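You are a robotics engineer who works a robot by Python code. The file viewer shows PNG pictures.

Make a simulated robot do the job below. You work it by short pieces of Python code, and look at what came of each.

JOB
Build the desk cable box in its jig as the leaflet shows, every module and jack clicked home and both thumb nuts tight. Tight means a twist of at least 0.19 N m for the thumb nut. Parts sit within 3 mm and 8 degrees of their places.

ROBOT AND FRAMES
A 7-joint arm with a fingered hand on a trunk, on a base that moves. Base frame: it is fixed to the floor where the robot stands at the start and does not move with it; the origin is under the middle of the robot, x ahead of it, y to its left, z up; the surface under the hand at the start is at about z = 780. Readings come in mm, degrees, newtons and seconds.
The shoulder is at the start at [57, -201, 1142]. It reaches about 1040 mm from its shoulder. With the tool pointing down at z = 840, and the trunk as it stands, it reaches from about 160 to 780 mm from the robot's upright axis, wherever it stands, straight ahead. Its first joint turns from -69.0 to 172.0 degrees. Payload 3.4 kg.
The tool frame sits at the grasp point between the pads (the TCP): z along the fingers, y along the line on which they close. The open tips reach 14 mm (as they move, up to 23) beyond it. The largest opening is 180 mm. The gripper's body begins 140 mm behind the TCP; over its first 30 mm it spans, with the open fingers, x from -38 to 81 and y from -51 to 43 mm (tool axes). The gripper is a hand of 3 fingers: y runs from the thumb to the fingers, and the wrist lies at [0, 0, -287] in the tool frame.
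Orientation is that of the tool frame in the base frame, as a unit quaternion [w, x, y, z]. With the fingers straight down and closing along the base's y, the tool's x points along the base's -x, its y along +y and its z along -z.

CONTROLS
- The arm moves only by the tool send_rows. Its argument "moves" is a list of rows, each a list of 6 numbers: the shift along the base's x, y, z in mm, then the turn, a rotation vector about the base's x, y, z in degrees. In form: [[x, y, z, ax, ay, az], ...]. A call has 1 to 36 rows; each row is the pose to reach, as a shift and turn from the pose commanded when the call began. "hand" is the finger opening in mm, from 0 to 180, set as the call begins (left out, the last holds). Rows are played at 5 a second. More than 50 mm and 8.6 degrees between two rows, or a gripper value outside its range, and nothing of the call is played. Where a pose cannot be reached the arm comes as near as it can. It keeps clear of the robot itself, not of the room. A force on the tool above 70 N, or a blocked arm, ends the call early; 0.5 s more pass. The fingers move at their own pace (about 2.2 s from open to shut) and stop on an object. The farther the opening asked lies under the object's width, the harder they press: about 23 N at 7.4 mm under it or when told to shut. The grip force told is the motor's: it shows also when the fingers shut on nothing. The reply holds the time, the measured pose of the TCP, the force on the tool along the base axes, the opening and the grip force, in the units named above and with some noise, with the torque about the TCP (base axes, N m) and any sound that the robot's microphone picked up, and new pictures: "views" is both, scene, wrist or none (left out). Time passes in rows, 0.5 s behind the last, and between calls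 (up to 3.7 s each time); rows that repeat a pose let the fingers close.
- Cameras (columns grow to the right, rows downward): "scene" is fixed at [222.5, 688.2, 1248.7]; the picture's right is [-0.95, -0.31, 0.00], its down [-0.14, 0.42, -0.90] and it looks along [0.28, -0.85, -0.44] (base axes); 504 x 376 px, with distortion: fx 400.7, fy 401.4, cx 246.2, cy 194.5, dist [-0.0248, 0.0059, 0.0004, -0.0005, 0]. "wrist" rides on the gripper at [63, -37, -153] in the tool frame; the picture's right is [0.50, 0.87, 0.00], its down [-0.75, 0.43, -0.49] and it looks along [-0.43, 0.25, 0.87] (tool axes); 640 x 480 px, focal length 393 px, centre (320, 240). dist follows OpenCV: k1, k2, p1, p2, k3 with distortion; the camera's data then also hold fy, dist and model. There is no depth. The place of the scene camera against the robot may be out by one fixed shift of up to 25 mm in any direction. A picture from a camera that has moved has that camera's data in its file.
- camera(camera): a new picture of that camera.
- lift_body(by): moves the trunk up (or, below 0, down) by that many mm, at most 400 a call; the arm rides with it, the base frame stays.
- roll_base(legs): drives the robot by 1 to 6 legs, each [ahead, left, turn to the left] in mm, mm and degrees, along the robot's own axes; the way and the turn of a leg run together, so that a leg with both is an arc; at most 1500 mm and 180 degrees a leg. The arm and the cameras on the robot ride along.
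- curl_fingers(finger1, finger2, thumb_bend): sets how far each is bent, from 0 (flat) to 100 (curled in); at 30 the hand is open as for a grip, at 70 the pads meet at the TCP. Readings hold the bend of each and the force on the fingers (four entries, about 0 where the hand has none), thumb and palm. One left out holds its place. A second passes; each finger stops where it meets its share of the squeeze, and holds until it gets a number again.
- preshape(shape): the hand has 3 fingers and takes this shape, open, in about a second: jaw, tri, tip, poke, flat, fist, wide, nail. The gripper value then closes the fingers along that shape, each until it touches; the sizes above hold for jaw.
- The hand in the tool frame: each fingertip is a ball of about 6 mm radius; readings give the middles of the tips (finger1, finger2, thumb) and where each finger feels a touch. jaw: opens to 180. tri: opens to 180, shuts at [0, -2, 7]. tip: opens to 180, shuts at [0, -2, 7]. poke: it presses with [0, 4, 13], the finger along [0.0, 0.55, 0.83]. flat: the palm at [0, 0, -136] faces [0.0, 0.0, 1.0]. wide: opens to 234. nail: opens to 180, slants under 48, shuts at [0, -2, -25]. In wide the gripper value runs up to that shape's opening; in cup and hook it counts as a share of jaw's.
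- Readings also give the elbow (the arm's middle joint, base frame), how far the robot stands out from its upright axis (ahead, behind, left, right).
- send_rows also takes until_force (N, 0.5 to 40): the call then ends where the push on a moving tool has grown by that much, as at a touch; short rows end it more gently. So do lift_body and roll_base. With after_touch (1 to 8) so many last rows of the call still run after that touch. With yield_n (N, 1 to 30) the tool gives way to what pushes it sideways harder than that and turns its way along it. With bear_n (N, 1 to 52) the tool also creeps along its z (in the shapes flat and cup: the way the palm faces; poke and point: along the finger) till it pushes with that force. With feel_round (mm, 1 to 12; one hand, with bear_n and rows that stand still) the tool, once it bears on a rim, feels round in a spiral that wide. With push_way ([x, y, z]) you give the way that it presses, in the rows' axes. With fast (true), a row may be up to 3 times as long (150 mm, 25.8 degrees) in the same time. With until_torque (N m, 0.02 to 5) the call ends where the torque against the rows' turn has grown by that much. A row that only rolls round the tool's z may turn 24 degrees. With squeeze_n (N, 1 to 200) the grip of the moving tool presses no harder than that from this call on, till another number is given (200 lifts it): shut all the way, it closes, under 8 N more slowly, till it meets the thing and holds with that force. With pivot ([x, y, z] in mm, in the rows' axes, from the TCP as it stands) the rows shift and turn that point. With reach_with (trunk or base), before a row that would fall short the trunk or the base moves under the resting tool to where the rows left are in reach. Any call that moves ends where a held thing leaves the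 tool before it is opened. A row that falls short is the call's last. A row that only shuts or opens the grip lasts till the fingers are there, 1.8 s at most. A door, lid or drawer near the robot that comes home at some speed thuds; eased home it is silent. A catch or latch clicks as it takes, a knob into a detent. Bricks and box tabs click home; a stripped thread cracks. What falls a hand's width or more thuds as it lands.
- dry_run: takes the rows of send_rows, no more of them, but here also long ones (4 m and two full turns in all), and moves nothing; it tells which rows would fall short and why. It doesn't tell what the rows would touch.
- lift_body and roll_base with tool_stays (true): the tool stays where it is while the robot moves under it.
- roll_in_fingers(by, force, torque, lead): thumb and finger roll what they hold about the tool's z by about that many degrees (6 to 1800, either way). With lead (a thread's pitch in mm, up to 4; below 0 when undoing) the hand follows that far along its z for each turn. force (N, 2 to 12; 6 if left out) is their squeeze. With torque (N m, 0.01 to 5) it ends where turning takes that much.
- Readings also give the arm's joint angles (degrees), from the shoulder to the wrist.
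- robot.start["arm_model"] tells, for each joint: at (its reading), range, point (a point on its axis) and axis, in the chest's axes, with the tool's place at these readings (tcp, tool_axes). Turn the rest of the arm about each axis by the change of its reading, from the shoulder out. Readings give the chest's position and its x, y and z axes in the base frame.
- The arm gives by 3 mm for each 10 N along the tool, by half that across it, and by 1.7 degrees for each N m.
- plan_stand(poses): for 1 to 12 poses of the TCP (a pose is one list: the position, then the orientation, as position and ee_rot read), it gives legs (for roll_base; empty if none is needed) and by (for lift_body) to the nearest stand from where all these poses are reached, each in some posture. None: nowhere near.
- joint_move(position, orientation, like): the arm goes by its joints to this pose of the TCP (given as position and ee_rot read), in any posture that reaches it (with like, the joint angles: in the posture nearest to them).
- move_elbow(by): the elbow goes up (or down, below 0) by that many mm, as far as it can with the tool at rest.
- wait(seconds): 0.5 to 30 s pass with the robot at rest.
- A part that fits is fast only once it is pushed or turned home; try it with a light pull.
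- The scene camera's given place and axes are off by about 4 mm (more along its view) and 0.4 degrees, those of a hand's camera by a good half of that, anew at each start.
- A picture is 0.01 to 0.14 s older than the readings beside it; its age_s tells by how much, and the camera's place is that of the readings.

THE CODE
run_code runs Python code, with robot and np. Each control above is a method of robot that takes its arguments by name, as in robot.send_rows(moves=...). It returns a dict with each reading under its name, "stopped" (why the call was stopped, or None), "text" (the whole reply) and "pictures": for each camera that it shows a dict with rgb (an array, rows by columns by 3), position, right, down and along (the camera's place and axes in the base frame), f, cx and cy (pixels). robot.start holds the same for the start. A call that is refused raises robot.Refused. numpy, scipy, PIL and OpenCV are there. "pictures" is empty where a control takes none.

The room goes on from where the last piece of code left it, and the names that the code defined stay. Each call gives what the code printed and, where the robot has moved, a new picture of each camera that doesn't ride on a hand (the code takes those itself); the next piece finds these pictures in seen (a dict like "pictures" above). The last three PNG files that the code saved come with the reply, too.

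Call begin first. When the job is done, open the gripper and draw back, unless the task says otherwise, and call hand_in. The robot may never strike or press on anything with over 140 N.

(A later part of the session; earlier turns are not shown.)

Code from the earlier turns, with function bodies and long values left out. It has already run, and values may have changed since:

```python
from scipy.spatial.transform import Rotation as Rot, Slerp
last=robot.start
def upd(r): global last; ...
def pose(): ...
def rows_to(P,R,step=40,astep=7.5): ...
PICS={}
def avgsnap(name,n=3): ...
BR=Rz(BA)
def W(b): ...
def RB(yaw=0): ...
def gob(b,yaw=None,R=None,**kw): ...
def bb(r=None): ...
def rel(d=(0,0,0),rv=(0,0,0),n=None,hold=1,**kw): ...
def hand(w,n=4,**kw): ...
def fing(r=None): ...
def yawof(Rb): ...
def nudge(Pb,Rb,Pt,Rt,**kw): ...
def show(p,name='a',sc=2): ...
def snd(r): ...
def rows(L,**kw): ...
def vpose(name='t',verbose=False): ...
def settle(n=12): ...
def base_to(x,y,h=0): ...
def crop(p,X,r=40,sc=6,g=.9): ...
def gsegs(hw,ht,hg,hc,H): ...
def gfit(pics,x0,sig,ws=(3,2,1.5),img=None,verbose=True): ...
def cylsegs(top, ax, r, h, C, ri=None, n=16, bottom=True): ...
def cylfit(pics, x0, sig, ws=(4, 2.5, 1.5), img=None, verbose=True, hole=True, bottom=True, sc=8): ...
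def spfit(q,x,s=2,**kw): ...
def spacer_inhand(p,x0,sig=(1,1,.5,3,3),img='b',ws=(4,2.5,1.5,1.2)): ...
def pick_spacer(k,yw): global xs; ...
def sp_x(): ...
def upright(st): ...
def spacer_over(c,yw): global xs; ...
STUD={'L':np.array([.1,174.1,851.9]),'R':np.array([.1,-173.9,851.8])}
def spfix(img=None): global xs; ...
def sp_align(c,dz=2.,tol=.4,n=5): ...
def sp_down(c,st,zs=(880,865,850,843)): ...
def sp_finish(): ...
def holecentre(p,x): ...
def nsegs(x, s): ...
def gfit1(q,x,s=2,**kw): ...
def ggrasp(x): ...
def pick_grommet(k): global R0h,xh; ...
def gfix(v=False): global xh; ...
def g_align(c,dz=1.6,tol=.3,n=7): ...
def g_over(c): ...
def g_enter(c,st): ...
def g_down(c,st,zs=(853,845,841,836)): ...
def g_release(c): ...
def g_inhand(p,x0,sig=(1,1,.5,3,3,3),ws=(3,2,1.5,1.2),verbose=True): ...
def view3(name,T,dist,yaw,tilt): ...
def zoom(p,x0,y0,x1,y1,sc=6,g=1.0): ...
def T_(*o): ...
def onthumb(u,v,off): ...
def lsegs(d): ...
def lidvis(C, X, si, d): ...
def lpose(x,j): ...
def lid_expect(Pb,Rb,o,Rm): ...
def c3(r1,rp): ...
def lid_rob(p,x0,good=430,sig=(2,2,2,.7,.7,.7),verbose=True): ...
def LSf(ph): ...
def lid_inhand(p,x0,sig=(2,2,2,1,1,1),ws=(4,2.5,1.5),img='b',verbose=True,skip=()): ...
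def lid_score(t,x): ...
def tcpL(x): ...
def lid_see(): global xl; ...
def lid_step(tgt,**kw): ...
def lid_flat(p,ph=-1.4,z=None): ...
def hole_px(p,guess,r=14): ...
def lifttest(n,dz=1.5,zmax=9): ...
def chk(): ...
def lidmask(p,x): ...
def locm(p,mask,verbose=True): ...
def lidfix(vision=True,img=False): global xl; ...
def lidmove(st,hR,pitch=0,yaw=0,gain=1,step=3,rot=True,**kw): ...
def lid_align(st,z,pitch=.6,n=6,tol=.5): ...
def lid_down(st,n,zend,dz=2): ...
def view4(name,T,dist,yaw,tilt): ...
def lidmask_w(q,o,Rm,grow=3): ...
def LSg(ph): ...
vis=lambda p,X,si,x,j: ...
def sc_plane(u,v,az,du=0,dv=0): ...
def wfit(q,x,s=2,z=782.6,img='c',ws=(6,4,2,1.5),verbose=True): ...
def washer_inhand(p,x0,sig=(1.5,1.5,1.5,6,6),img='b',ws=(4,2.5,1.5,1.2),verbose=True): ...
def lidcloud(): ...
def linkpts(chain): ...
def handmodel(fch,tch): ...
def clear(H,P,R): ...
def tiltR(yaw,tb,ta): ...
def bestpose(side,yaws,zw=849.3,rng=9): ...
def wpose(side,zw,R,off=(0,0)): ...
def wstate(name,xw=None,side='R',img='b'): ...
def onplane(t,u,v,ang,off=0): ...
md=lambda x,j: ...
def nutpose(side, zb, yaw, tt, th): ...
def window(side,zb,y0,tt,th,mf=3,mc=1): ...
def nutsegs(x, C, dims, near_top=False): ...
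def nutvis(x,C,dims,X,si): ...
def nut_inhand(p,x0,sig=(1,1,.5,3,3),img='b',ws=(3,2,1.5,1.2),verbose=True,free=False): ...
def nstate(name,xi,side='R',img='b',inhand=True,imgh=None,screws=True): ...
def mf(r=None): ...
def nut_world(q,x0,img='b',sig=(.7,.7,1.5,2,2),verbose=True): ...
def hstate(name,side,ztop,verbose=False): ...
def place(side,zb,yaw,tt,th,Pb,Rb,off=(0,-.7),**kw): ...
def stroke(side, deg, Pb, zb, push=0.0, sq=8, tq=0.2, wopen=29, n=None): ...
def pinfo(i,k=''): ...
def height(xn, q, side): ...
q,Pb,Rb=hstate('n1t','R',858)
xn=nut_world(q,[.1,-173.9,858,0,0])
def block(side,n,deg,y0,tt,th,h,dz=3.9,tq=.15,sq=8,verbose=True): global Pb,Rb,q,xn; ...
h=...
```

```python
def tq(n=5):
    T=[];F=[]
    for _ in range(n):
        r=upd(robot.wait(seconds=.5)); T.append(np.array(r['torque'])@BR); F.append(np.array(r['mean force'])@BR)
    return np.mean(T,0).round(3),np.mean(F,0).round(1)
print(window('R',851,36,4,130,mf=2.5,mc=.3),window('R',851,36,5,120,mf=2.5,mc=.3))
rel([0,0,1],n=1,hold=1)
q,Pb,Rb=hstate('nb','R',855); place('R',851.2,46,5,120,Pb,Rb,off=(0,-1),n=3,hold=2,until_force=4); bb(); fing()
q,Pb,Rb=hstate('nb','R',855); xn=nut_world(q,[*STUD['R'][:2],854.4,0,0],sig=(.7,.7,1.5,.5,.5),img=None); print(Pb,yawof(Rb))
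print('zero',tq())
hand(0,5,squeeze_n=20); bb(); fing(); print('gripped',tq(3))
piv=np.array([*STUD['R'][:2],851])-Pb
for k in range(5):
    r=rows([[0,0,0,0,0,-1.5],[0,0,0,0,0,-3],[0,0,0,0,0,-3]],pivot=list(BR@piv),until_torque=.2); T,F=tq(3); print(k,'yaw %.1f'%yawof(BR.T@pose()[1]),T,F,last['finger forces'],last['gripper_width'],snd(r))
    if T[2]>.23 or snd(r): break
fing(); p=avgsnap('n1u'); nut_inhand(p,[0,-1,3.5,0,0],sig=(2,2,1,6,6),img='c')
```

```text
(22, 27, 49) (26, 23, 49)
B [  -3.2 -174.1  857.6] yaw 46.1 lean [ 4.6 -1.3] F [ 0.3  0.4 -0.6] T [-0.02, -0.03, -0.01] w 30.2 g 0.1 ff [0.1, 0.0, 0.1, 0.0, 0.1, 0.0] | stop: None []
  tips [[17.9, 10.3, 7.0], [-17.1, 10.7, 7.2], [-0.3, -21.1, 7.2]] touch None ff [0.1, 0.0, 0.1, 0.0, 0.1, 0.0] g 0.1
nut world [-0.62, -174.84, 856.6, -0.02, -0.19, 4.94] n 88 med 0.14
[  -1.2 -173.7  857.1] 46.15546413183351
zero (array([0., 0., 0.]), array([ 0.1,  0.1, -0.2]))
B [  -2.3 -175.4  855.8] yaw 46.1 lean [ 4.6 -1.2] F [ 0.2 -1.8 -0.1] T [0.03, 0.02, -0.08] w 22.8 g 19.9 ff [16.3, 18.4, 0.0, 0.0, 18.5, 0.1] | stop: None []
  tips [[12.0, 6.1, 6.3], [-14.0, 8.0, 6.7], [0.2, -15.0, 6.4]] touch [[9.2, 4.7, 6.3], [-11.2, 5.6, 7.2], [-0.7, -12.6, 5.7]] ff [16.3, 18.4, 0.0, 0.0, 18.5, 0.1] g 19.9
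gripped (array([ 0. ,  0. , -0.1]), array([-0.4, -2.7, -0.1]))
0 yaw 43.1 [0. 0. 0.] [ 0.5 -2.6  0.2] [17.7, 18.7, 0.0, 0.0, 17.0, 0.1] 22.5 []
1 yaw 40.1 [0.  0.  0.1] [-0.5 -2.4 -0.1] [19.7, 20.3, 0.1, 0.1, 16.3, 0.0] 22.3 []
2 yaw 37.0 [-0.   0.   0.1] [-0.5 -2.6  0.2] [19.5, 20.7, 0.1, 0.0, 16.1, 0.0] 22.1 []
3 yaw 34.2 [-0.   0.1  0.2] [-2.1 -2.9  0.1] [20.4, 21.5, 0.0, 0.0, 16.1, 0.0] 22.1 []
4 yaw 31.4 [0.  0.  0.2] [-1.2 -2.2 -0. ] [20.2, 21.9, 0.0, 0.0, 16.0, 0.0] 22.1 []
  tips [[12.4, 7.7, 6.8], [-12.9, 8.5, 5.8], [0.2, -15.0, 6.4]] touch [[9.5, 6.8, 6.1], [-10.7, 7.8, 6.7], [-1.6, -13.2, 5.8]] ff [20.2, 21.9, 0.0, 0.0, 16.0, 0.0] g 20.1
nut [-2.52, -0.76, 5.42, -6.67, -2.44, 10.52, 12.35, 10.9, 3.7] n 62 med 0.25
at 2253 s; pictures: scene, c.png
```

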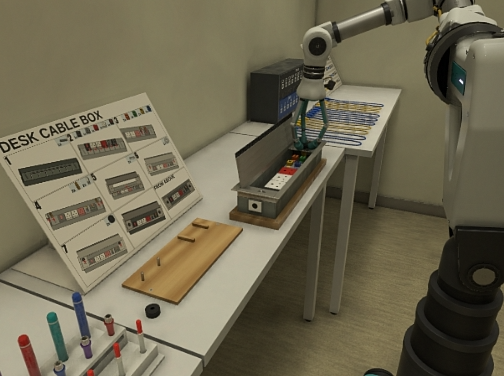

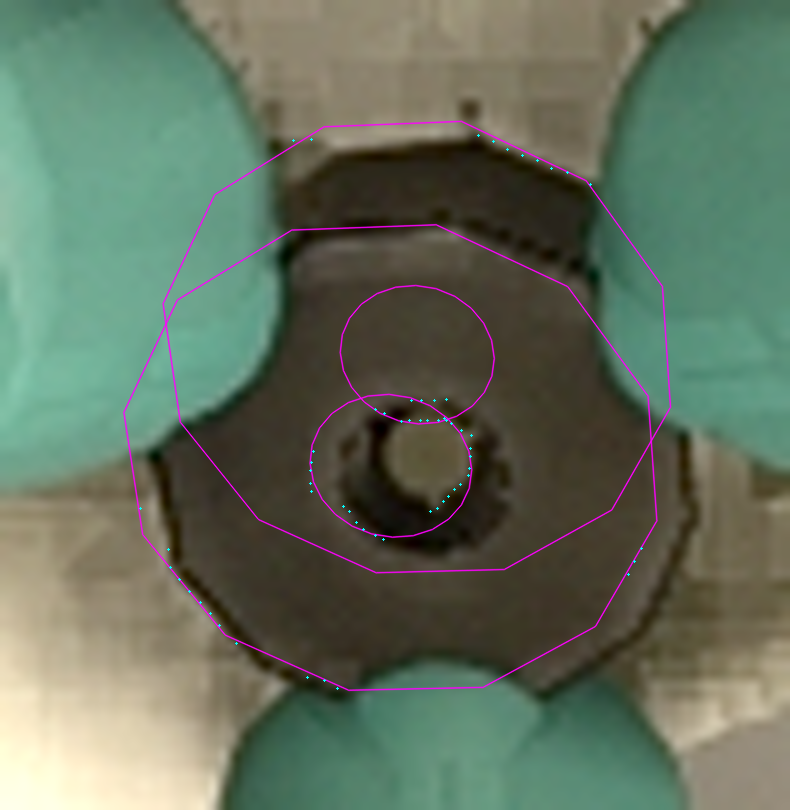

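```python
T,F=tq(6); print(T.tolist(),F)
for k in range(4):
    if T[2]>.25: break
    r=rows([[0,0,0,0,0,-1],[0,0,0,0,0,-2],[0,0,0,0,0,-2]],pivot=list(BR@piv),until_torque=.2); T,F=tq(4); print(k,'yaw %.1f'%yawof(BR.T@pose()[1]),T.tolist(),F,last['finger forces'],last['gripper_width'],snd(r))
    if snd(r): break
fing()
q,Pb,Rb=hstate('nb','R',855); xn=nut_world(q,[*STUD['R'][:2],854.4,0,0],sig=(.7,.7,1.5,.5,.5)); print(Pb,yawof(Rb))
```

```text
[-0.004, 0.048, 0.172] [-0.5 -2.4  0. ]
0 yaw 29.1 [-0.035, 0.039, 0.162] [-0.4 -2.3  0. ] [19.8, 21.5, 0.0, 0.0, 14.8, 0.0] 21.6 []
1 yaw 27.3 [-0.039, 0.013, 0.172] [-0.1 -2.5 -0.1] [19.9, 21.9, 0.0, 0.0, 15.1, 0.0] 21.7 []
2 yaw 25.3 [-0.025, 0.057, 0.172] [-0.3 -2.4 -0. ] [20.3, 22.1, 0.1, 0.0, 15.1, 0.0] 21.1 []
3 yaw 23.4 [-0.021, 0.045, 0.182] [-0.3 -2.4 -0.1] [19.2, 22.1, 0.0, 0.0, 15.4, 0.1] 21.0 []
  tips [[11.4, 7.8, 6.3], [-12.8, 8.3, 5.7], [0.2, -15.0, 6.4]] touch [[9.1, 6.8, 6.9], [-11.4, 6.9, 6.1], [-0.2, -12.2, 6.0]] ff [19.2, 22.1, 0.0, 0.0, 15.4, 0.1] g 20.2
nut world [-0.83, -174.54, 856.41, -0.51, 0.05, 16.91] n 76 med 0.19
[  -1.2 -174.2  856.9] 23.421167083018744
at 2268 s; pictures: scene, b.png
```

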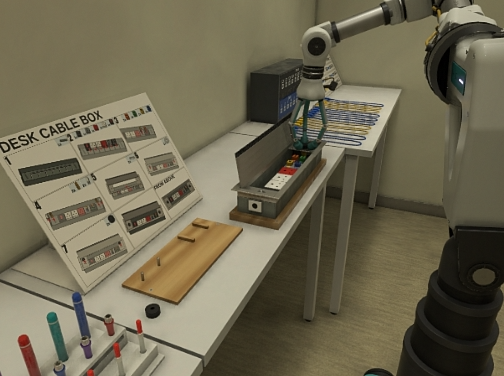

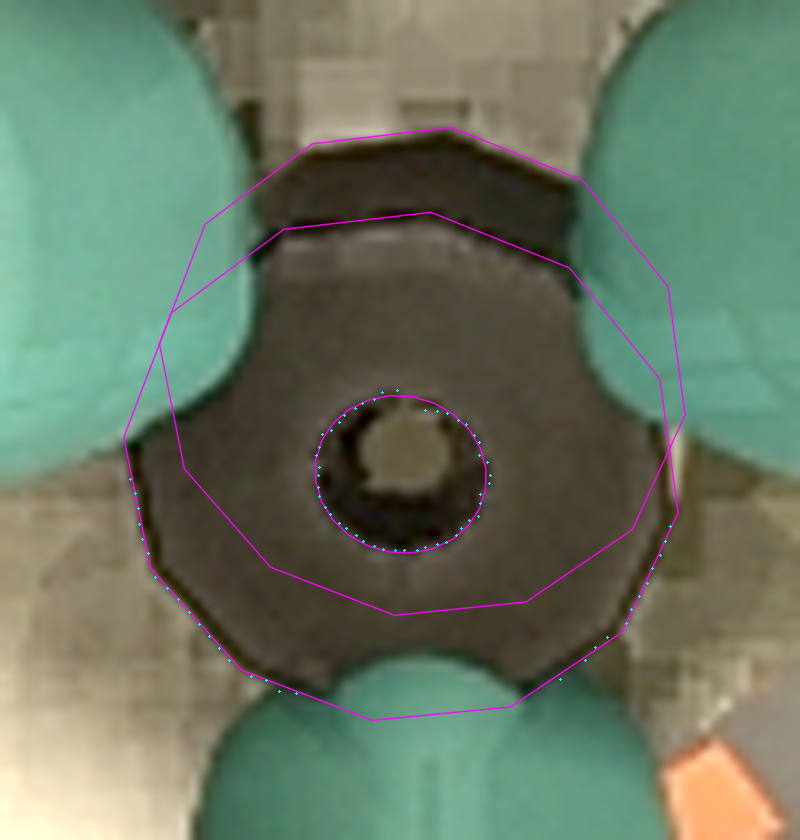

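```python
def firm(side,y0,deg,tt,th,zb,goal=.26,sq=20,stepd=5):
    global q,Pb,Rb,xn
    hand(29,3)
    q,Pb,Rb=hstate('nb',side,855); r=place(side,zb,y0,tt,th,Pb,Rb,off=(0,-1),n=4,hold=2,until_force=4)
    if r['stopped']: bb(); return None
    q,Pb,Rb=hstate('nb',side,855); xn=nut_world(q,[*STUD[side][:2],854.4,0,0],sig=(.7,.7,1.5,.5,.5),verbose=False); print('start',Pb,'yaw %.1f'%yawof(Rb),'phase %.1f'%xn[5],'h %.2f'%height(xn,q,side),max(last['finger forces']))
    hand(0,4,squeeze_n=sq); piv=np.array([*STUD[side][:2],zb])-Pb; d=0
    while d<deg:
        r=rows([[0,0,0,0,0,-stepd/2],[0,0,0,0,0,-stepd],[0,0,0,0,0,-stepd]],pivot=list(BR@piv),until_torque=.25); d+=stepd; s=snd(r)
        T,F=tq(3); print('   yaw %.1f'%yawof(BR.T@pose()[1]),'Tz %.3f'%T[2],F,np.array(last['finger forces'])[[0,1,4]],last['gripper_width'],s)
        if T[2]>goal or s: return T[2],True
    return T[2],False
for k in range(2):
    o=firm('R',46,20,5,120,851.5)
    if o is None or o[1]: break
```

```text
start [  -1.  -173.7  857.9] yaw 45.8 phase 17.0 h 854.25 0.1
   yaw 41.2 Tz 0.177 [ 2.2  1.7 -0.1] [18.3 15.3 19.6] 22.9 []
   yaw 36.0 Tz 0.120 [ 3.7  0.3 -0. ] [20.4 17.3 18.8] 22.7 []
   yaw 31.3 Tz 0.103 [4.9 0.2 0.2] [20.2 18.2 17.7] 22.6 []
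   yaw 26.1 Tz 0.107 [ 1.  -2.5 -0.1] [19.4 20.6 13.6] 22.8 []
start [  -0.8 -172.3  858.1] yaw 46.0 phase 16.6 h 854.26 2.6
   yaw 41.3 Tz 0.147 [1.3 2.6 0.2] [17.9 18.  20.8] 22.7 []
   yaw 36.4 Tz 0.237 [ 0.5  3.4 -0.1] [17.3 20.2 21. ] 22.6 []
   yaw 31.1 Tz 0.203 [-0.3  3.3 -0.2] [17.2 20.3 21.1] 22.6 []
   yaw 26.3 Tz 0.237 [-0.8  3.8  0.1] [17.3 20.4 20.9] 22.6 []
at 2298 s; pictures: scene, b.png
```

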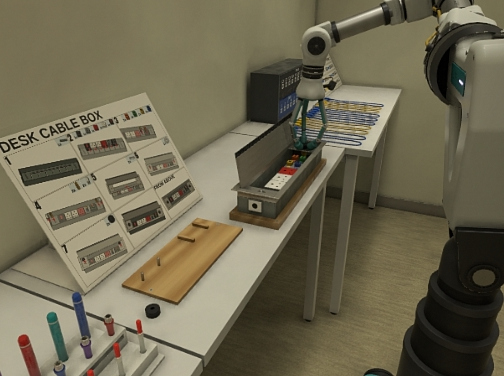

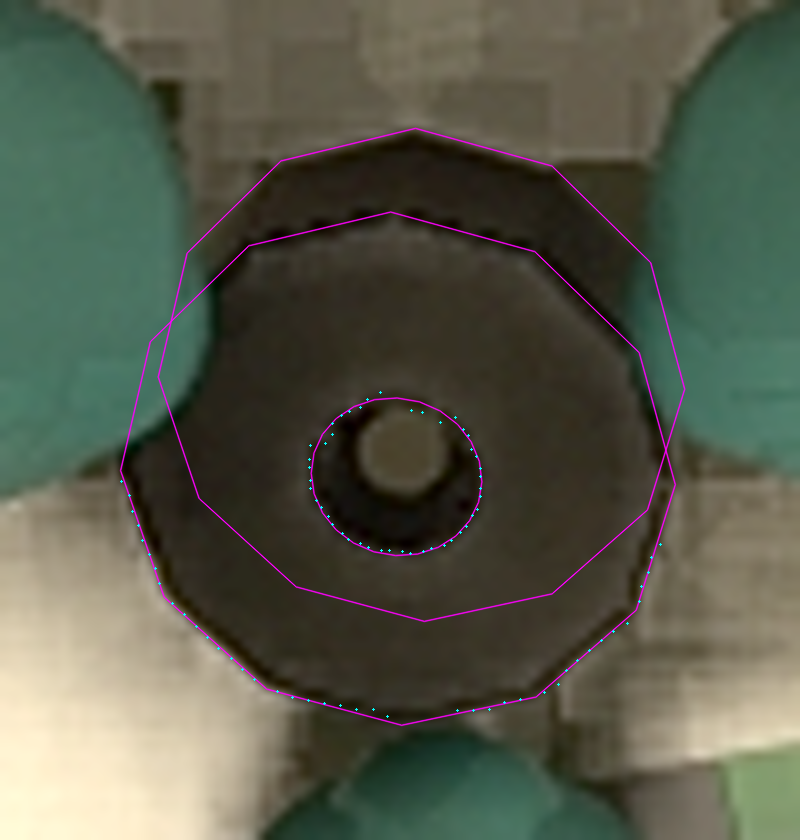

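```python
fing(); print(tq(5)[0].tolist())
hand(30,3); rel([0,0,2],n=1,hold=1)
q,Pb,Rb=hstate('nb','R',855); xn=nut_world(q,[*STUD['R'][:2],854.4,0,0],sig=(.7,.7,1.5,.5,.5)); print(Pb,yawof(Rb),height(xn,q,'R')); show(q,'a')
```

```text
tips [[11.7, 7.2, 7.0], [-10.5, 7.0, 6.5], [0.2, -17.2, 5.8]] touch [[8.7, 5.7, 6.1], [-9.3, 4.9, 7.1], [1.2, -13.5, 6.4]] ff [17.3, 20.4, 0.1, 0.1, 20.9, 0.0] g 19.9
[0.033, 0.028, 0.236]
nut world [-0.95, -174.69, 856.93, -0.47, -0.07, 0.17] n 82 med 0.20
[   0.1 -172.2  859.4] 26.008233438976315 854.0088411266041
at 2303 s; pictures: scene, b.png, a.png
```

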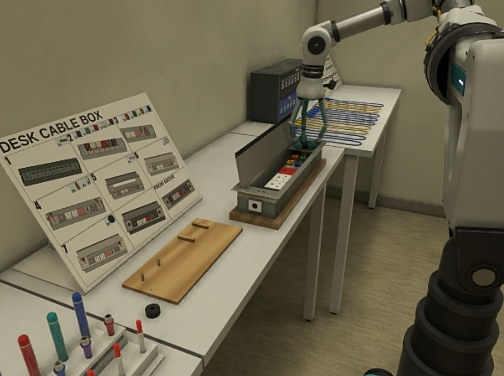

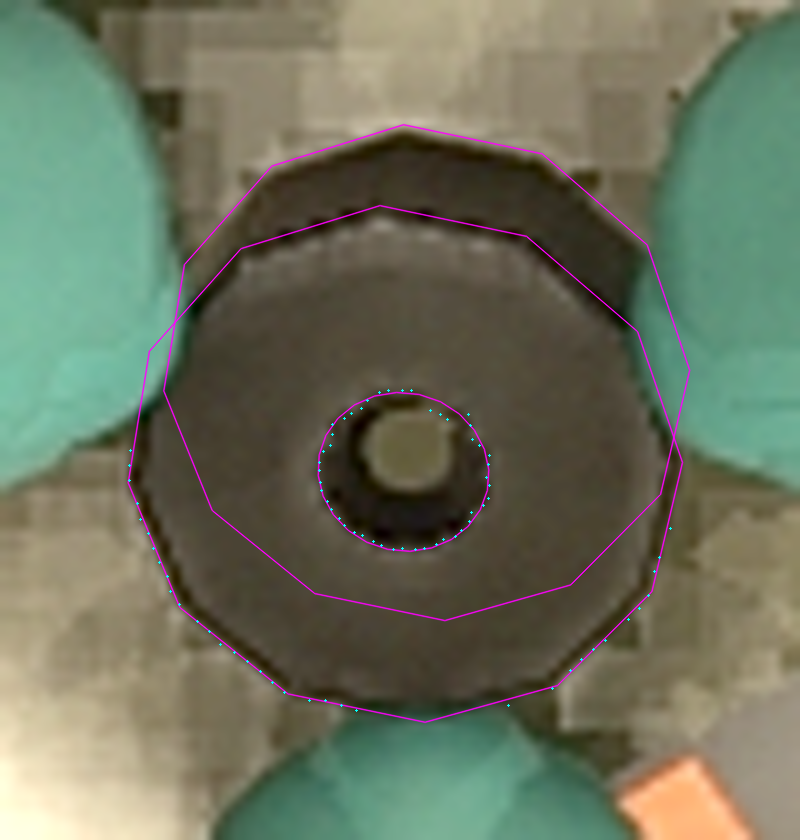

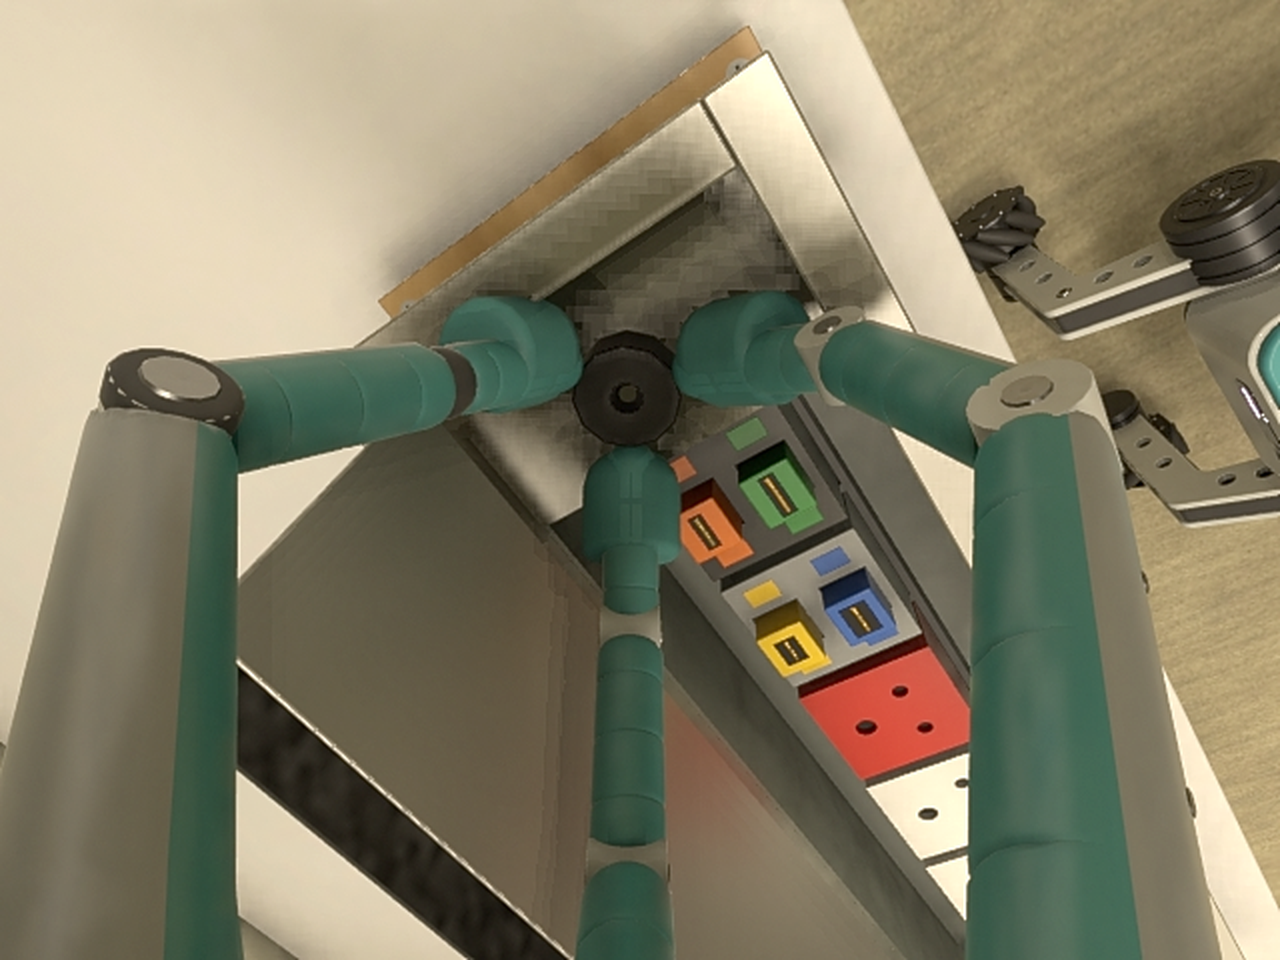

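```python
o=firm('R',40,16,5,120,851.5,goal=.265,sq=22,stepd=4); print(o,tq(6)[0].tolist()); fing()
hand(30,3); rel([0,0,2],n=1,hold=1)
q,Pb,Rb=hstate('nb','R',855); xn=nut_world(q,[*STUD['R'][:2],854.4,0,0],sig=(.7,.7,1.5,.5,.5)); print(Pb,yawof(Rb),height(xn,q,'R'))
```

```text
start [  -1.8 -172.7  859.3] yaw 39.9 phase 1.1 h 854.03 1.6
   yaw 36.2 Tz 0.173 [0.1 3.7 3.3] [17.8 21.3 24.8] 23.8 []
   yaw 32.2 Tz 0.183 [0.1 3.5 2.9] [19.9 20.3 25. ] 23.8 []
   yaw 28.4 Tz 0.227 [1.7 3.9 3.1] [20.9 19.1 27.4] 23.8 []
   yaw 24.4 Tz 0.280 [4.5 3.5 2.4] [21.6 18.4 29.9] 23.4 []
(np.float64(0.28), True) [0.012, -0.171, 0.262]
  tips [[13.6, 5.2, 7.0], [-5.9, 9.0, 3.6], [0.7, -12.7, 3.5]] touch [[11.8, 3.7, 6.2], [-5.5, 5.9, 10.1], [2.8, -14.1, 11.2]] ff [21.4, 18.4, 0.0, 0.0, 29.9, 0.1] g 21.8
nut world [-1.06, -174.69, 856.95, -0.37, 0.05, 29.82] n 84 med 0.16
[  -2.  -171.7  861.7] 23.685657991038173 853.9207331297055
at 2324 s; pictures: scene, b.png
```

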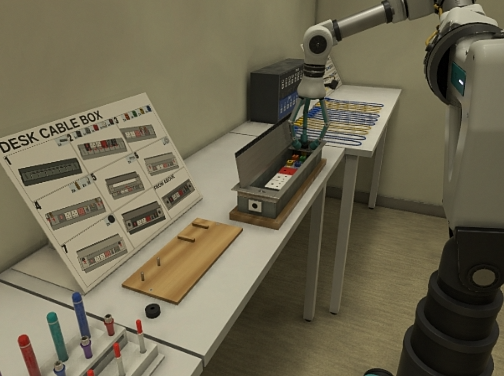

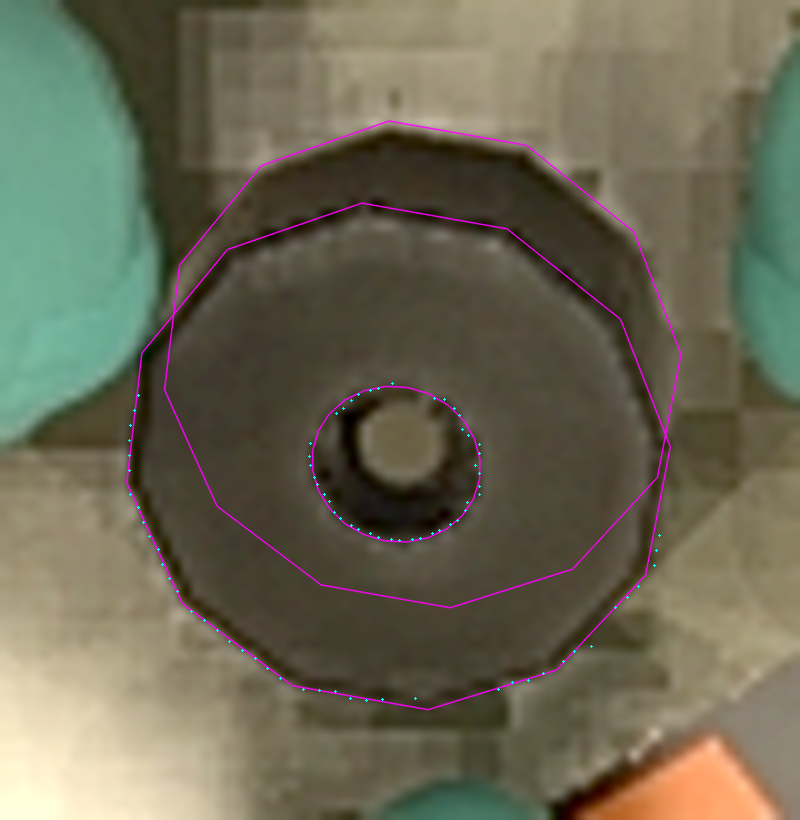

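```python
def centre(side,zb,y0,tt,th,tol=.6,off=(0,-.6),ztop=855):
    global q,Pb,Rb
    P,R=nutpose(side,zb,y0,tt,th); P=P-R@np.array([off[0],off[1],0])
    for it in range(5):
        q,Pb,Rb=hstate('nb',side,ztop); e=P-Pb; da=np.degrees(Rot.from_matrix(R@Rb.T).magnitude())
        if np.linalg.norm(e)<tol+.1*it and da<1: break
        r=nudge(Pb,Rb,Pb+e*(1 if it==0 else .8),R,n=max(2,int(da/6)+1),hold=2,until_force=4)
        if r['stopped']: bb(); return False
    print('centred',it,Pb,'err',(P-Pb).round(1),'yaw %.1f'%yawof(Rb),'ff',max(last['finger forces'])); return True
def firm(side,y0,deg,tt,th,zb,goal=.26,sq=20,stepd=5):
    global q,Pb,Rb,xn
    hand(29,3)
    if not centre(side,zb,y0,tt,th): return None
    xn=nut_world(q,[*STUD[side][:2],854.4,0,0],sig=(.7,.7,1.5,.5,.5),verbose=False); print('start phase %.1f'%xn[5],'h %.2f'%height(xn,q,side))
    hand(0,4,squeeze_n=sq); piv=np.array([*STUD[side][:2],zb])-Pb; d=0
    while d<deg:
        r=rows([[0,0,0,0,0,-stepd/2],[0,0,0,0,0,-stepd],[0,0,0,0,0,-stepd]],pivot=list(BR@piv),until_torque=.25); d+=stepd; s=snd(r)
        T,F=tq(3); print('   yaw %.1f'%yawof(BR.T@pose()[1]),'T',T.tolist(),F,np.array(last['finger forces'])[[0,1,4]],last['gripper_width'],[t[2] for t in last['fingertips']],s)
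        if T[2]>goal or s: return T[2],True
    return T[2],False
o=firm('R',40,16,4,120,850.3,goal=.265,sq=20,stepd=4); print(o,tq(6)[0].tolist()); fing()
hand(30,3); rel([0,0,2],n=1,hold=1)
q,Pb,Rb=hstate('nb','R',855); xn=nut_world(q,[*STUD['R'][:2],854.4,0,0],sig=(.7,.7,1.5,.5,.5)); print(Pb,yawof(Rb),height(xn,q,'R'))
```

```text
centred 1 [  -0.7 -173.3  857.1] err [-0.   0.   0.1] yaw 40.1 ff 0.8
start phase 1.0 h 854.11
   yaw 36.2 T [-0.001, 0.01, 0.043] [-0.2  0.  -0.1] [17.6 17.4 21.4] 20.6 [7.0, 5.5, 6.5] []
   yaw 32.4 T [0.029, 0.014, 0.143] [1.5 2.1 0.1] [16.2 19.  22.5] 20.8 [5.7, 5.2, 6.5] []
   yaw 28.7 T [0.006, 0.007, 0.257] [ 1.9  2.4 -0. ] [15.6 20.8 23.6] 20.8 [6.3, 5.7, 6.5] []
   yaw 24.6 T [0.008, 0.018, 0.263] [-0.2  1.7  0. ] [16.5 20.6 23.8] 20.8 [6.0, 5.7, 6.5] []
(np.float64(0.263), False) [-0.005, 0.013, 0.248]
  tips [[12.4, 5.5, 5.1], [-11.8, 7.2, 5.7], [0.0, -16.1, 6.5]] touch [[11.6, 4.8, 7.1], [-9.9, 5.2, 6.4], [0.5, -12.8, 6.7]] ff [16.3, 20.6, 0.1, 0.0, 23.5, 0.1] g 19.7
nut world [-0.85, -174.59, 856.71, -0.37, -0.16, 23.2] n 91 med 0.20
[  -0.6 -173.1  859.5] 24.252780919976818 854.1306468459574
at 2344 s; pictures: scene, b.png
```

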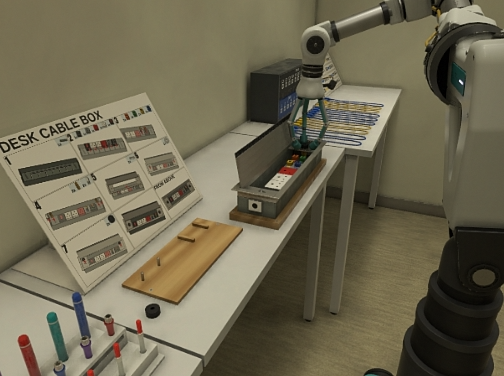

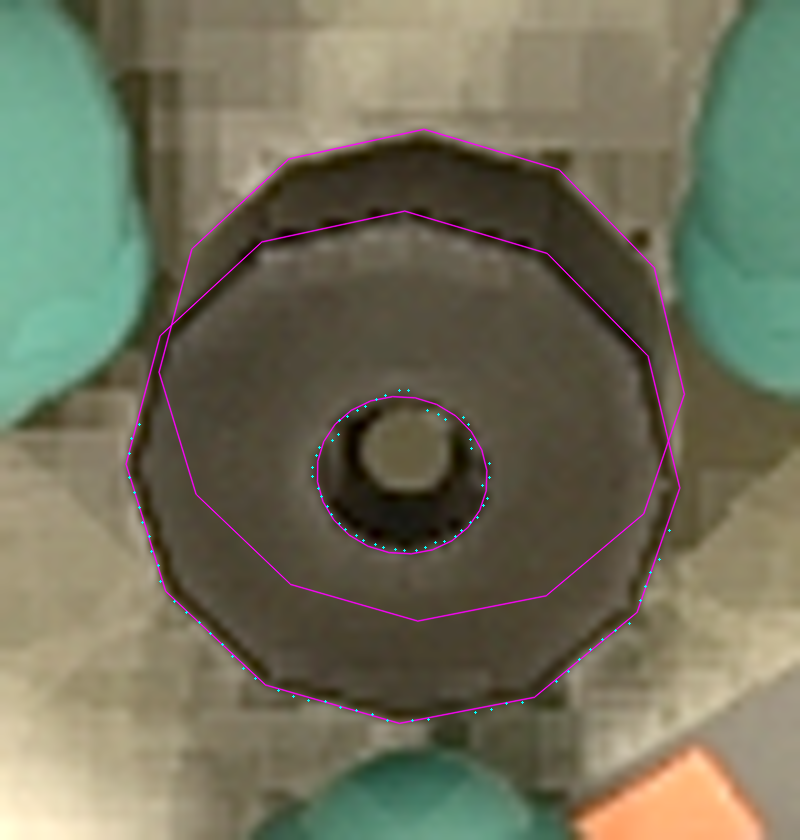

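```python
rel([0,0,12],[0,0,8],n=3,hold=1,until_force=4); rel([-10,0,50],n=4,hold=1,until_force=4); bb()
gob([-20,-174,1005],40); hand(40,2)
base_to(15,500,0)
gob([0,450,1000],75); gob([36,558,930],110); bb(); print(last['joint angles'])
print(robot.dry_run(moves=rows_to(W([36,558,795]),RB(120)))['text'])
q,Pb,Rb=vpose('n2a'); show(q,'a'); xn=nut_world(q,[36,558,792,0,0],sig=(4,4,.02,.01,.01))
```

```text
B [ -11.7 -173.9  921.3] yaw 32.2 lean [ 3.3 -2. ] F [0.3 1.1 0.6] T [-0.02, 0.03, -0.01] w 31.4 g 0.1 ff [0.0, 0.0, 0.0, 0.1, 0.1, 0.0] | stop: None []
base [17.5, 505.9, -0.3] None [ -76.9  282.3 1006.1] 2
B [ 33.7 558.5 930.4] yaw 109.9 lean [0.1 0.4] F [ 1.3 -0.6  0.2] T [-0.04, -0.01, -0.01] w 41.2 g 0.1 ff [0.0, 0.0, 0.0, 0.0, 0.0, 0.0] | stop: None []
[-31.9, 136.7, 27.5, 104.8, -58.2, 63.8, 20.6]
every row is in reach
fingertips at the last pose, as now bent (base frame): [[526.0, 234.0, 790.0], [508.0, 276.0, 790.0], [554.0, 271.0, 790.0]]
nut world [35.85, 556.91, 792.0, 0.0, -0.0, 2.65] n 98 med 0.14
at 2364 s; pictures: scene, a.png, b.png
```

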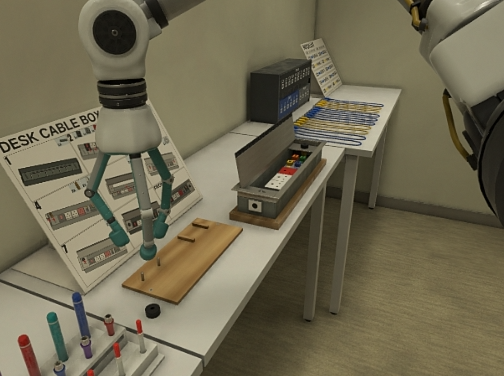

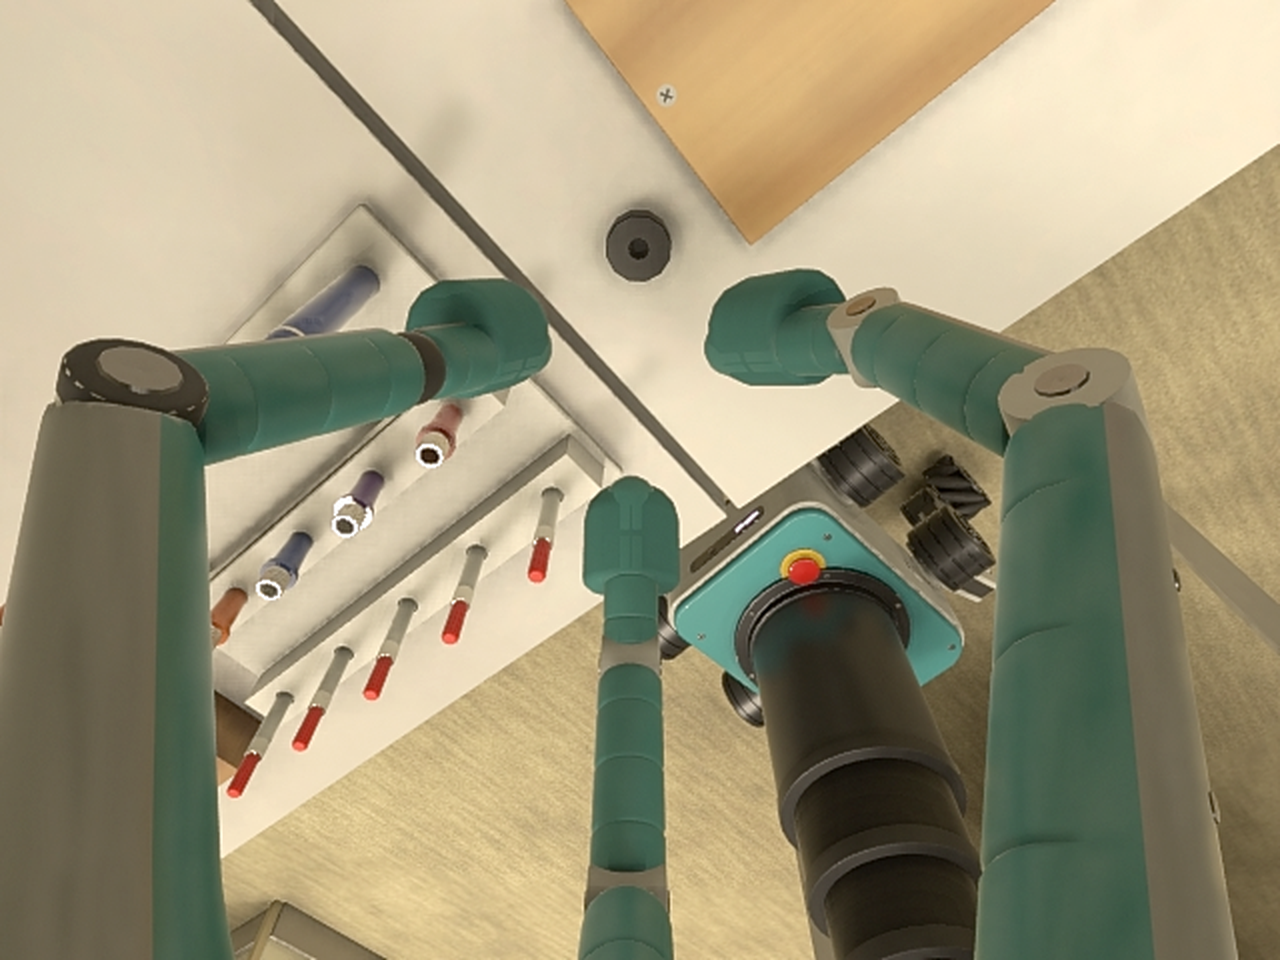

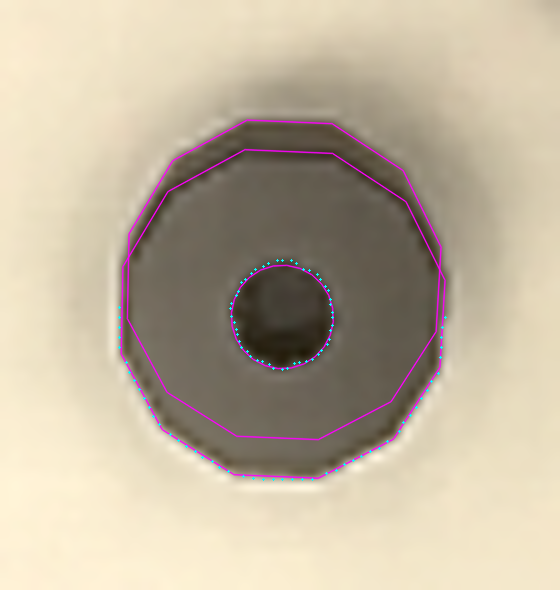

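```python
hand(35,2); gob([35.9,556.9,860],137.6,step=25); gob([35.9,556.9,818],137.6,step=15,until_force=4)
for zt in (806,795.6):
    q,Pb,Rb=vpose('n2b'); xn=nut_world(q,[xn[0],xn[1],792,0,0],sig=(3,3,.02,.01,.01),img=None); print(Pb)
    rel([xn[0]-Pb[0],xn[1]-Pb[1],zt-Pb[2]],n=4,hold=3,until_force=3); bb()
q,Pb,Rb=vpose('n2c'); xn=nut_world(q,[xn[0],xn[1],792,0,0],sig=(3,3,.02,.01,.01)); print(Pb); show(q,'a')
xi=nut_inhand(PICS['n2c'],[0,0,3.5,0,0],sig=(2,2,2,.1,.1),img=None)
```

```text
nut world [36.79, 556.91, 792.0, 0.0, -0.0, 2.36] n 97 med 0.22
[ 38.6 556.3 817.1]
B [ 35.  558.7 806.5] yaw 137.6 lean [-0.1 -0.2] F [-0.1  0.6 -0.1] T [0.05, -0.0, -0.02] w 35.1 g 0.1 ff [0.0, 0.0, 0.1, 0.0, 0.0, 0.0] | stop: None []
nut world [36.79, 557.22, 792.0, 0.0, -0.0, 2.46] n 98 med 0.20
[ 35.3 558.4 806.6]
B [ 35.4 557.7 797.6] yaw 137.6 lean [-0.1 -0.2] F [ 0.1 -0.3  0.3] T [0.01, -0.02, 0.0] w 35.1 g 0.1 ff [0.0, 0.0, 0.1, 0.0, 0.1, 0.0] | stop: None []
nut world [35.58, 557.53, 792.0, 0.0, -0.0, 1.98] n 97 med 0.23
[ 35.4 557.1 796.6]
nut [0.62, -0.89, 2.79, 0.06, -0.0, 14.68, 12.35, 10.9, 3.7] n 149 med 0.11
at 2374 s; pictures: scene, b.png, a.png
```

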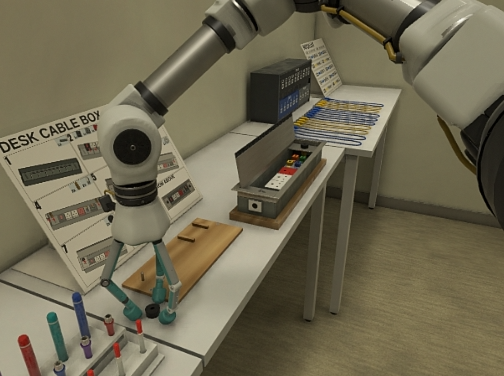

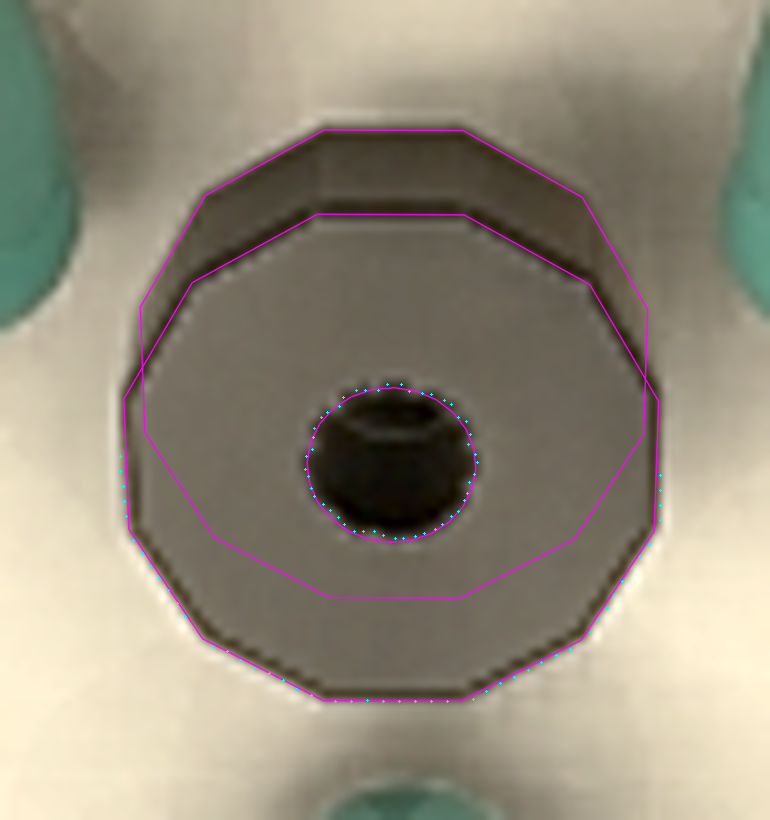

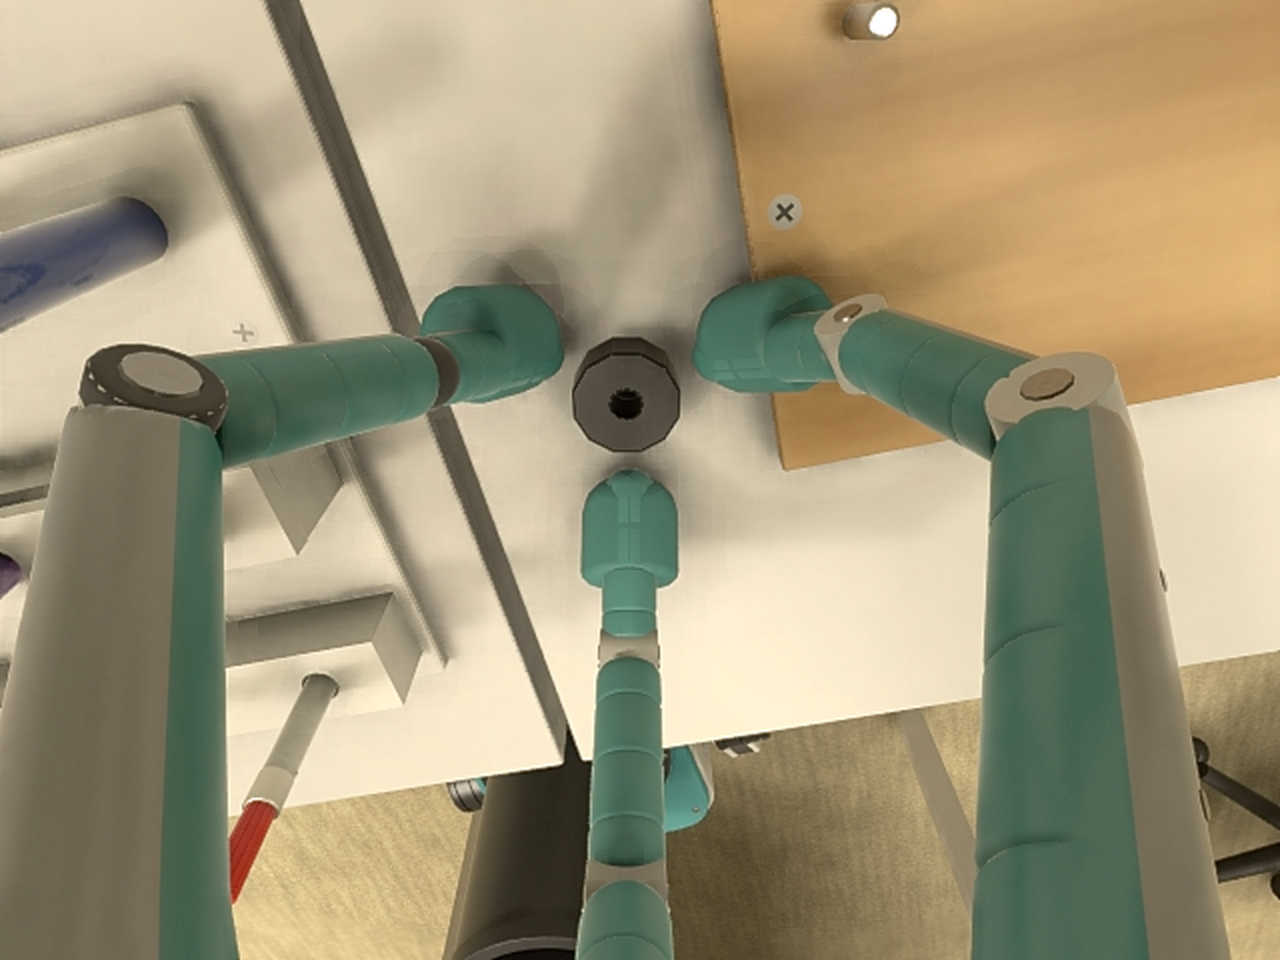

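```python
rel([0,0,-.7],n=1,hold=2,until_force=3)
r=hand(0,7,squeeze_n=7); bb(); fing()
rows([[0,0,3],[0,0,8],[0,0,16],[0,0,24],[0,0,24],[0,0,24]]); bb(); fing()
p=avgsnap('n2d'); xi=nut_inhand(p,[0,-1,3.2,0,0],sig=(1.5,1.5,1,3,3))
for zb,tt in ((856,0),(856,3),(855.7,5),(854.5,8),(852,8),(851,8),(851,10),(850.5,5)):
    print(zb,tt,max((window('L',zb,144,tt,th,mf=2.5,mc=.3),th) for th in (range(0,130,15) if tt else [0])))
```

```text
B [ 35.4 557.4 797.5] yaw 137.5 lean [-0.1 -0.2] F [ 0.2 -0.7 -0.9] T [-0.01, 0.04, -0.02] w 20.5 g 7.1 ff [6.0, 6.4, 0.0, 0.0, 5.7, 0.0] | stop: None []
  tips [[14.1, 7.2, 6.8], [-15.4, 8.8, 7.2], [0.1, -15.1, 7.1]] touch [[9.9, 7.5, 7.0], [-11.1, 6.4, 7.3], [-1.1, -10.5, 7.3]] ff [6.0, 6.4, 0.0, 0.0, 5.7, 0.0] g 7.1
B [ 36.3 558.1 819.9] yaw 137.5 lean [-0.1 -0.2] F [ 0.6 -0.3 -0.1] T [0.01, -0.01, 0.04] w 20.9 g 7.2 ff [6.5, 6.8, 0.1, 0.0, 5.6, 0.0] | stop: None []
  tips [[12.8, 8.7, 6.5], [-15.4, 8.8, 7.2], [0.1, -15.1, 7.1]] touch [[9.2, 7.8, 6.7], [-12.1, 7.4, 7.0], [-0.3, -11.1, 6.8]] ff [6.5, 6.8, 0.1, 0.0, 5.6, 0.0] g 7.2
nut [-0.93, 1.82, 2.7, -2.36, 2.0, 10.84, 12.35, 10.9, 3.7] n 82 med 0.14
856 0 ((20, 133, 153), 0)
856 3 ((26, 131, 157), 60)
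855.7 5 ((30, 129, 159), 60)
854.5 8 ((32, 127, 159), 60)
852 8 ((26, 129, 155), 75)
851 8 ((24, 129, 153), 75)
851 10 ((30, 127, 157), 75)
850.5 5 ((16, 133, 149), 90)
at 2378 s; pictures: scene, b.png
```

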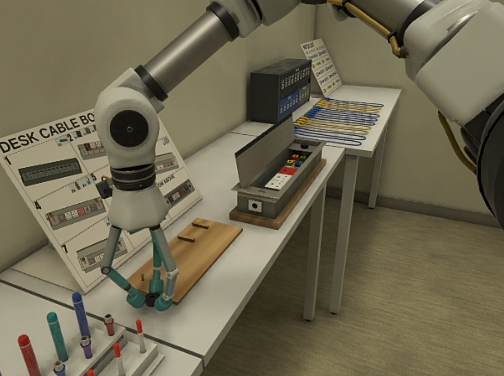

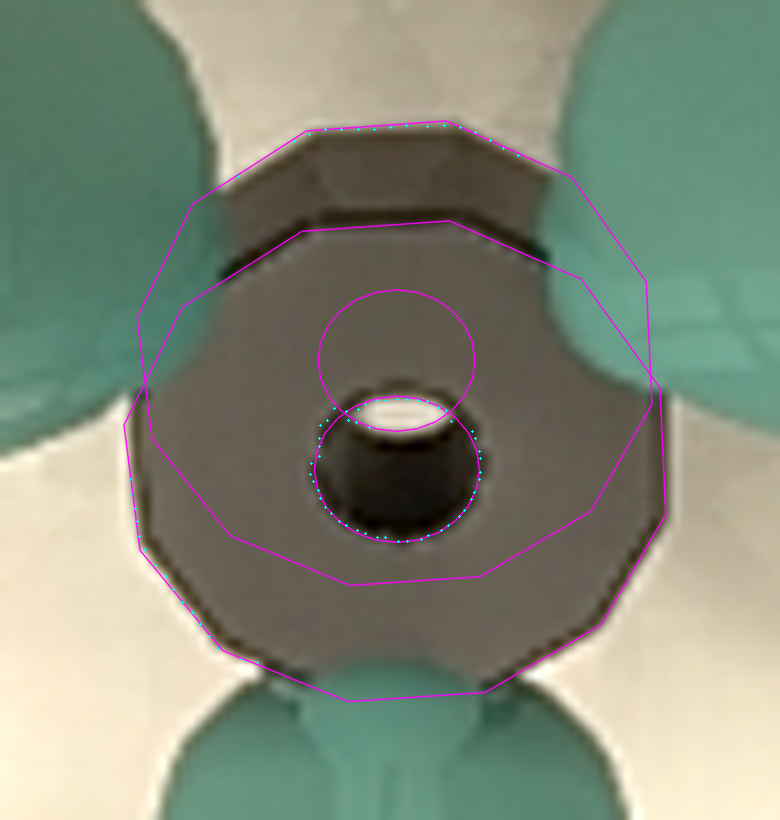

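```python
xi=nut_inhand(p,xi,sig=(1.5,1.5,1,3,3),img=None); xi=nut_inhand(p,xi,sig=(1.5,1.5,1,3,3),img=None)
gob([36,550,900],138,step=20); gob([-30,480,1000],145,step=25); fing()
base_to(15,260,0); bb(); fing()
gob([-15,176,1000],145,step=25); gob([-8,174,905],145,step=15,until_force=3); bb(); print(last['joint angles'])
p=avgsnap('n2e'); xi=nut_inhand(p,xi,sig=(1.5,1.5,.3,3,3),img=None)
st=nstate('n2f',xi,'L',imgh='c'); show(st['q'],'a')
```

```text
nut [-0.87, 1.89, 2.57, -2.12, 1.36, 12.55, 12.35, 10.9, 3.7] n 109 med 0.12
nut [-0.87, 1.89, 2.56, -2.12, 1.34, 12.54, 12.35, 10.9, 3.7] n 109 med 0.13
  tips [[13.3, 8.2, 6.7], [-15.4, 8.8, 7.2], [0.4, -14.8, 6.8]] touch [[9.3, 7.5, 7.4], [-10.8, 6.9, 7.4], [-0.8, -10.0, 7.2]] ff [6.5, 7.0, 0.0, 0.0, 5.3, 0.0] g 6.9
base [13.5, 259.4, 0.0] None [  -3.3  240.1 1002.9] 2
B [  -3.3  240.1 1002.9] yaw 145.0 lean [-0.3  0.3] F [-0.1 -0.4  0.2] T [0.0, -0.02, 0.01] w 21.3 g 7.2 ff [6.3, 7.0, 0.0, 0.0, 4.9, 0.1] | stop: None []
  tips [[13.3, 8.2, 6.7], [-15.4, 8.8, 7.2], [0.4, -14.8, 6.8]] touch [[8.5, 7.0, 7.3], [-10.7, 6.8, 6.7], [-1.5, -10.8, 7.3]] ff [6.3, 7.0, 0.0, 0.0, 4.9, 0.1] g 7.2
B [ -8.1 172.3 904.5] yaw 145.0 lean [0. 0.] F [0.5 0.4 0.2] T [0.02, 0.03, -0.01] w 21.3 g 6.9 ff [6.3, 7.0, 0.0, 0.1, 4.7, 0.0] | stop: None []
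[-15.1, 105.9, 18.2, 113.1, -78.1, 80.7, -20.6]
nut [-0.84, 1.73, 2.57, -1.12, 1.22, 14.28, 12.35, 10.9, 3.7] n 111 med 0.20
nut [-0.85, 1.74, 2.57, -1.27, 1.33, 14.19, 12.35, 10.9, 3.7] n 111 med 0.19
loc inliers 295 315 shift [ 1.5 -0.3 -0.2]
tool [ -8.  172.7 903.9] nut bottom(mod) [ -9.4 171.8 890.5]  (screws) [-11.  172.2 890.8]  (kin) [ -9.3 171.3 891.1] axis [-1.7 -0.3]
at 2398 s; pictures: scene, c.png, b.png, a.png
```

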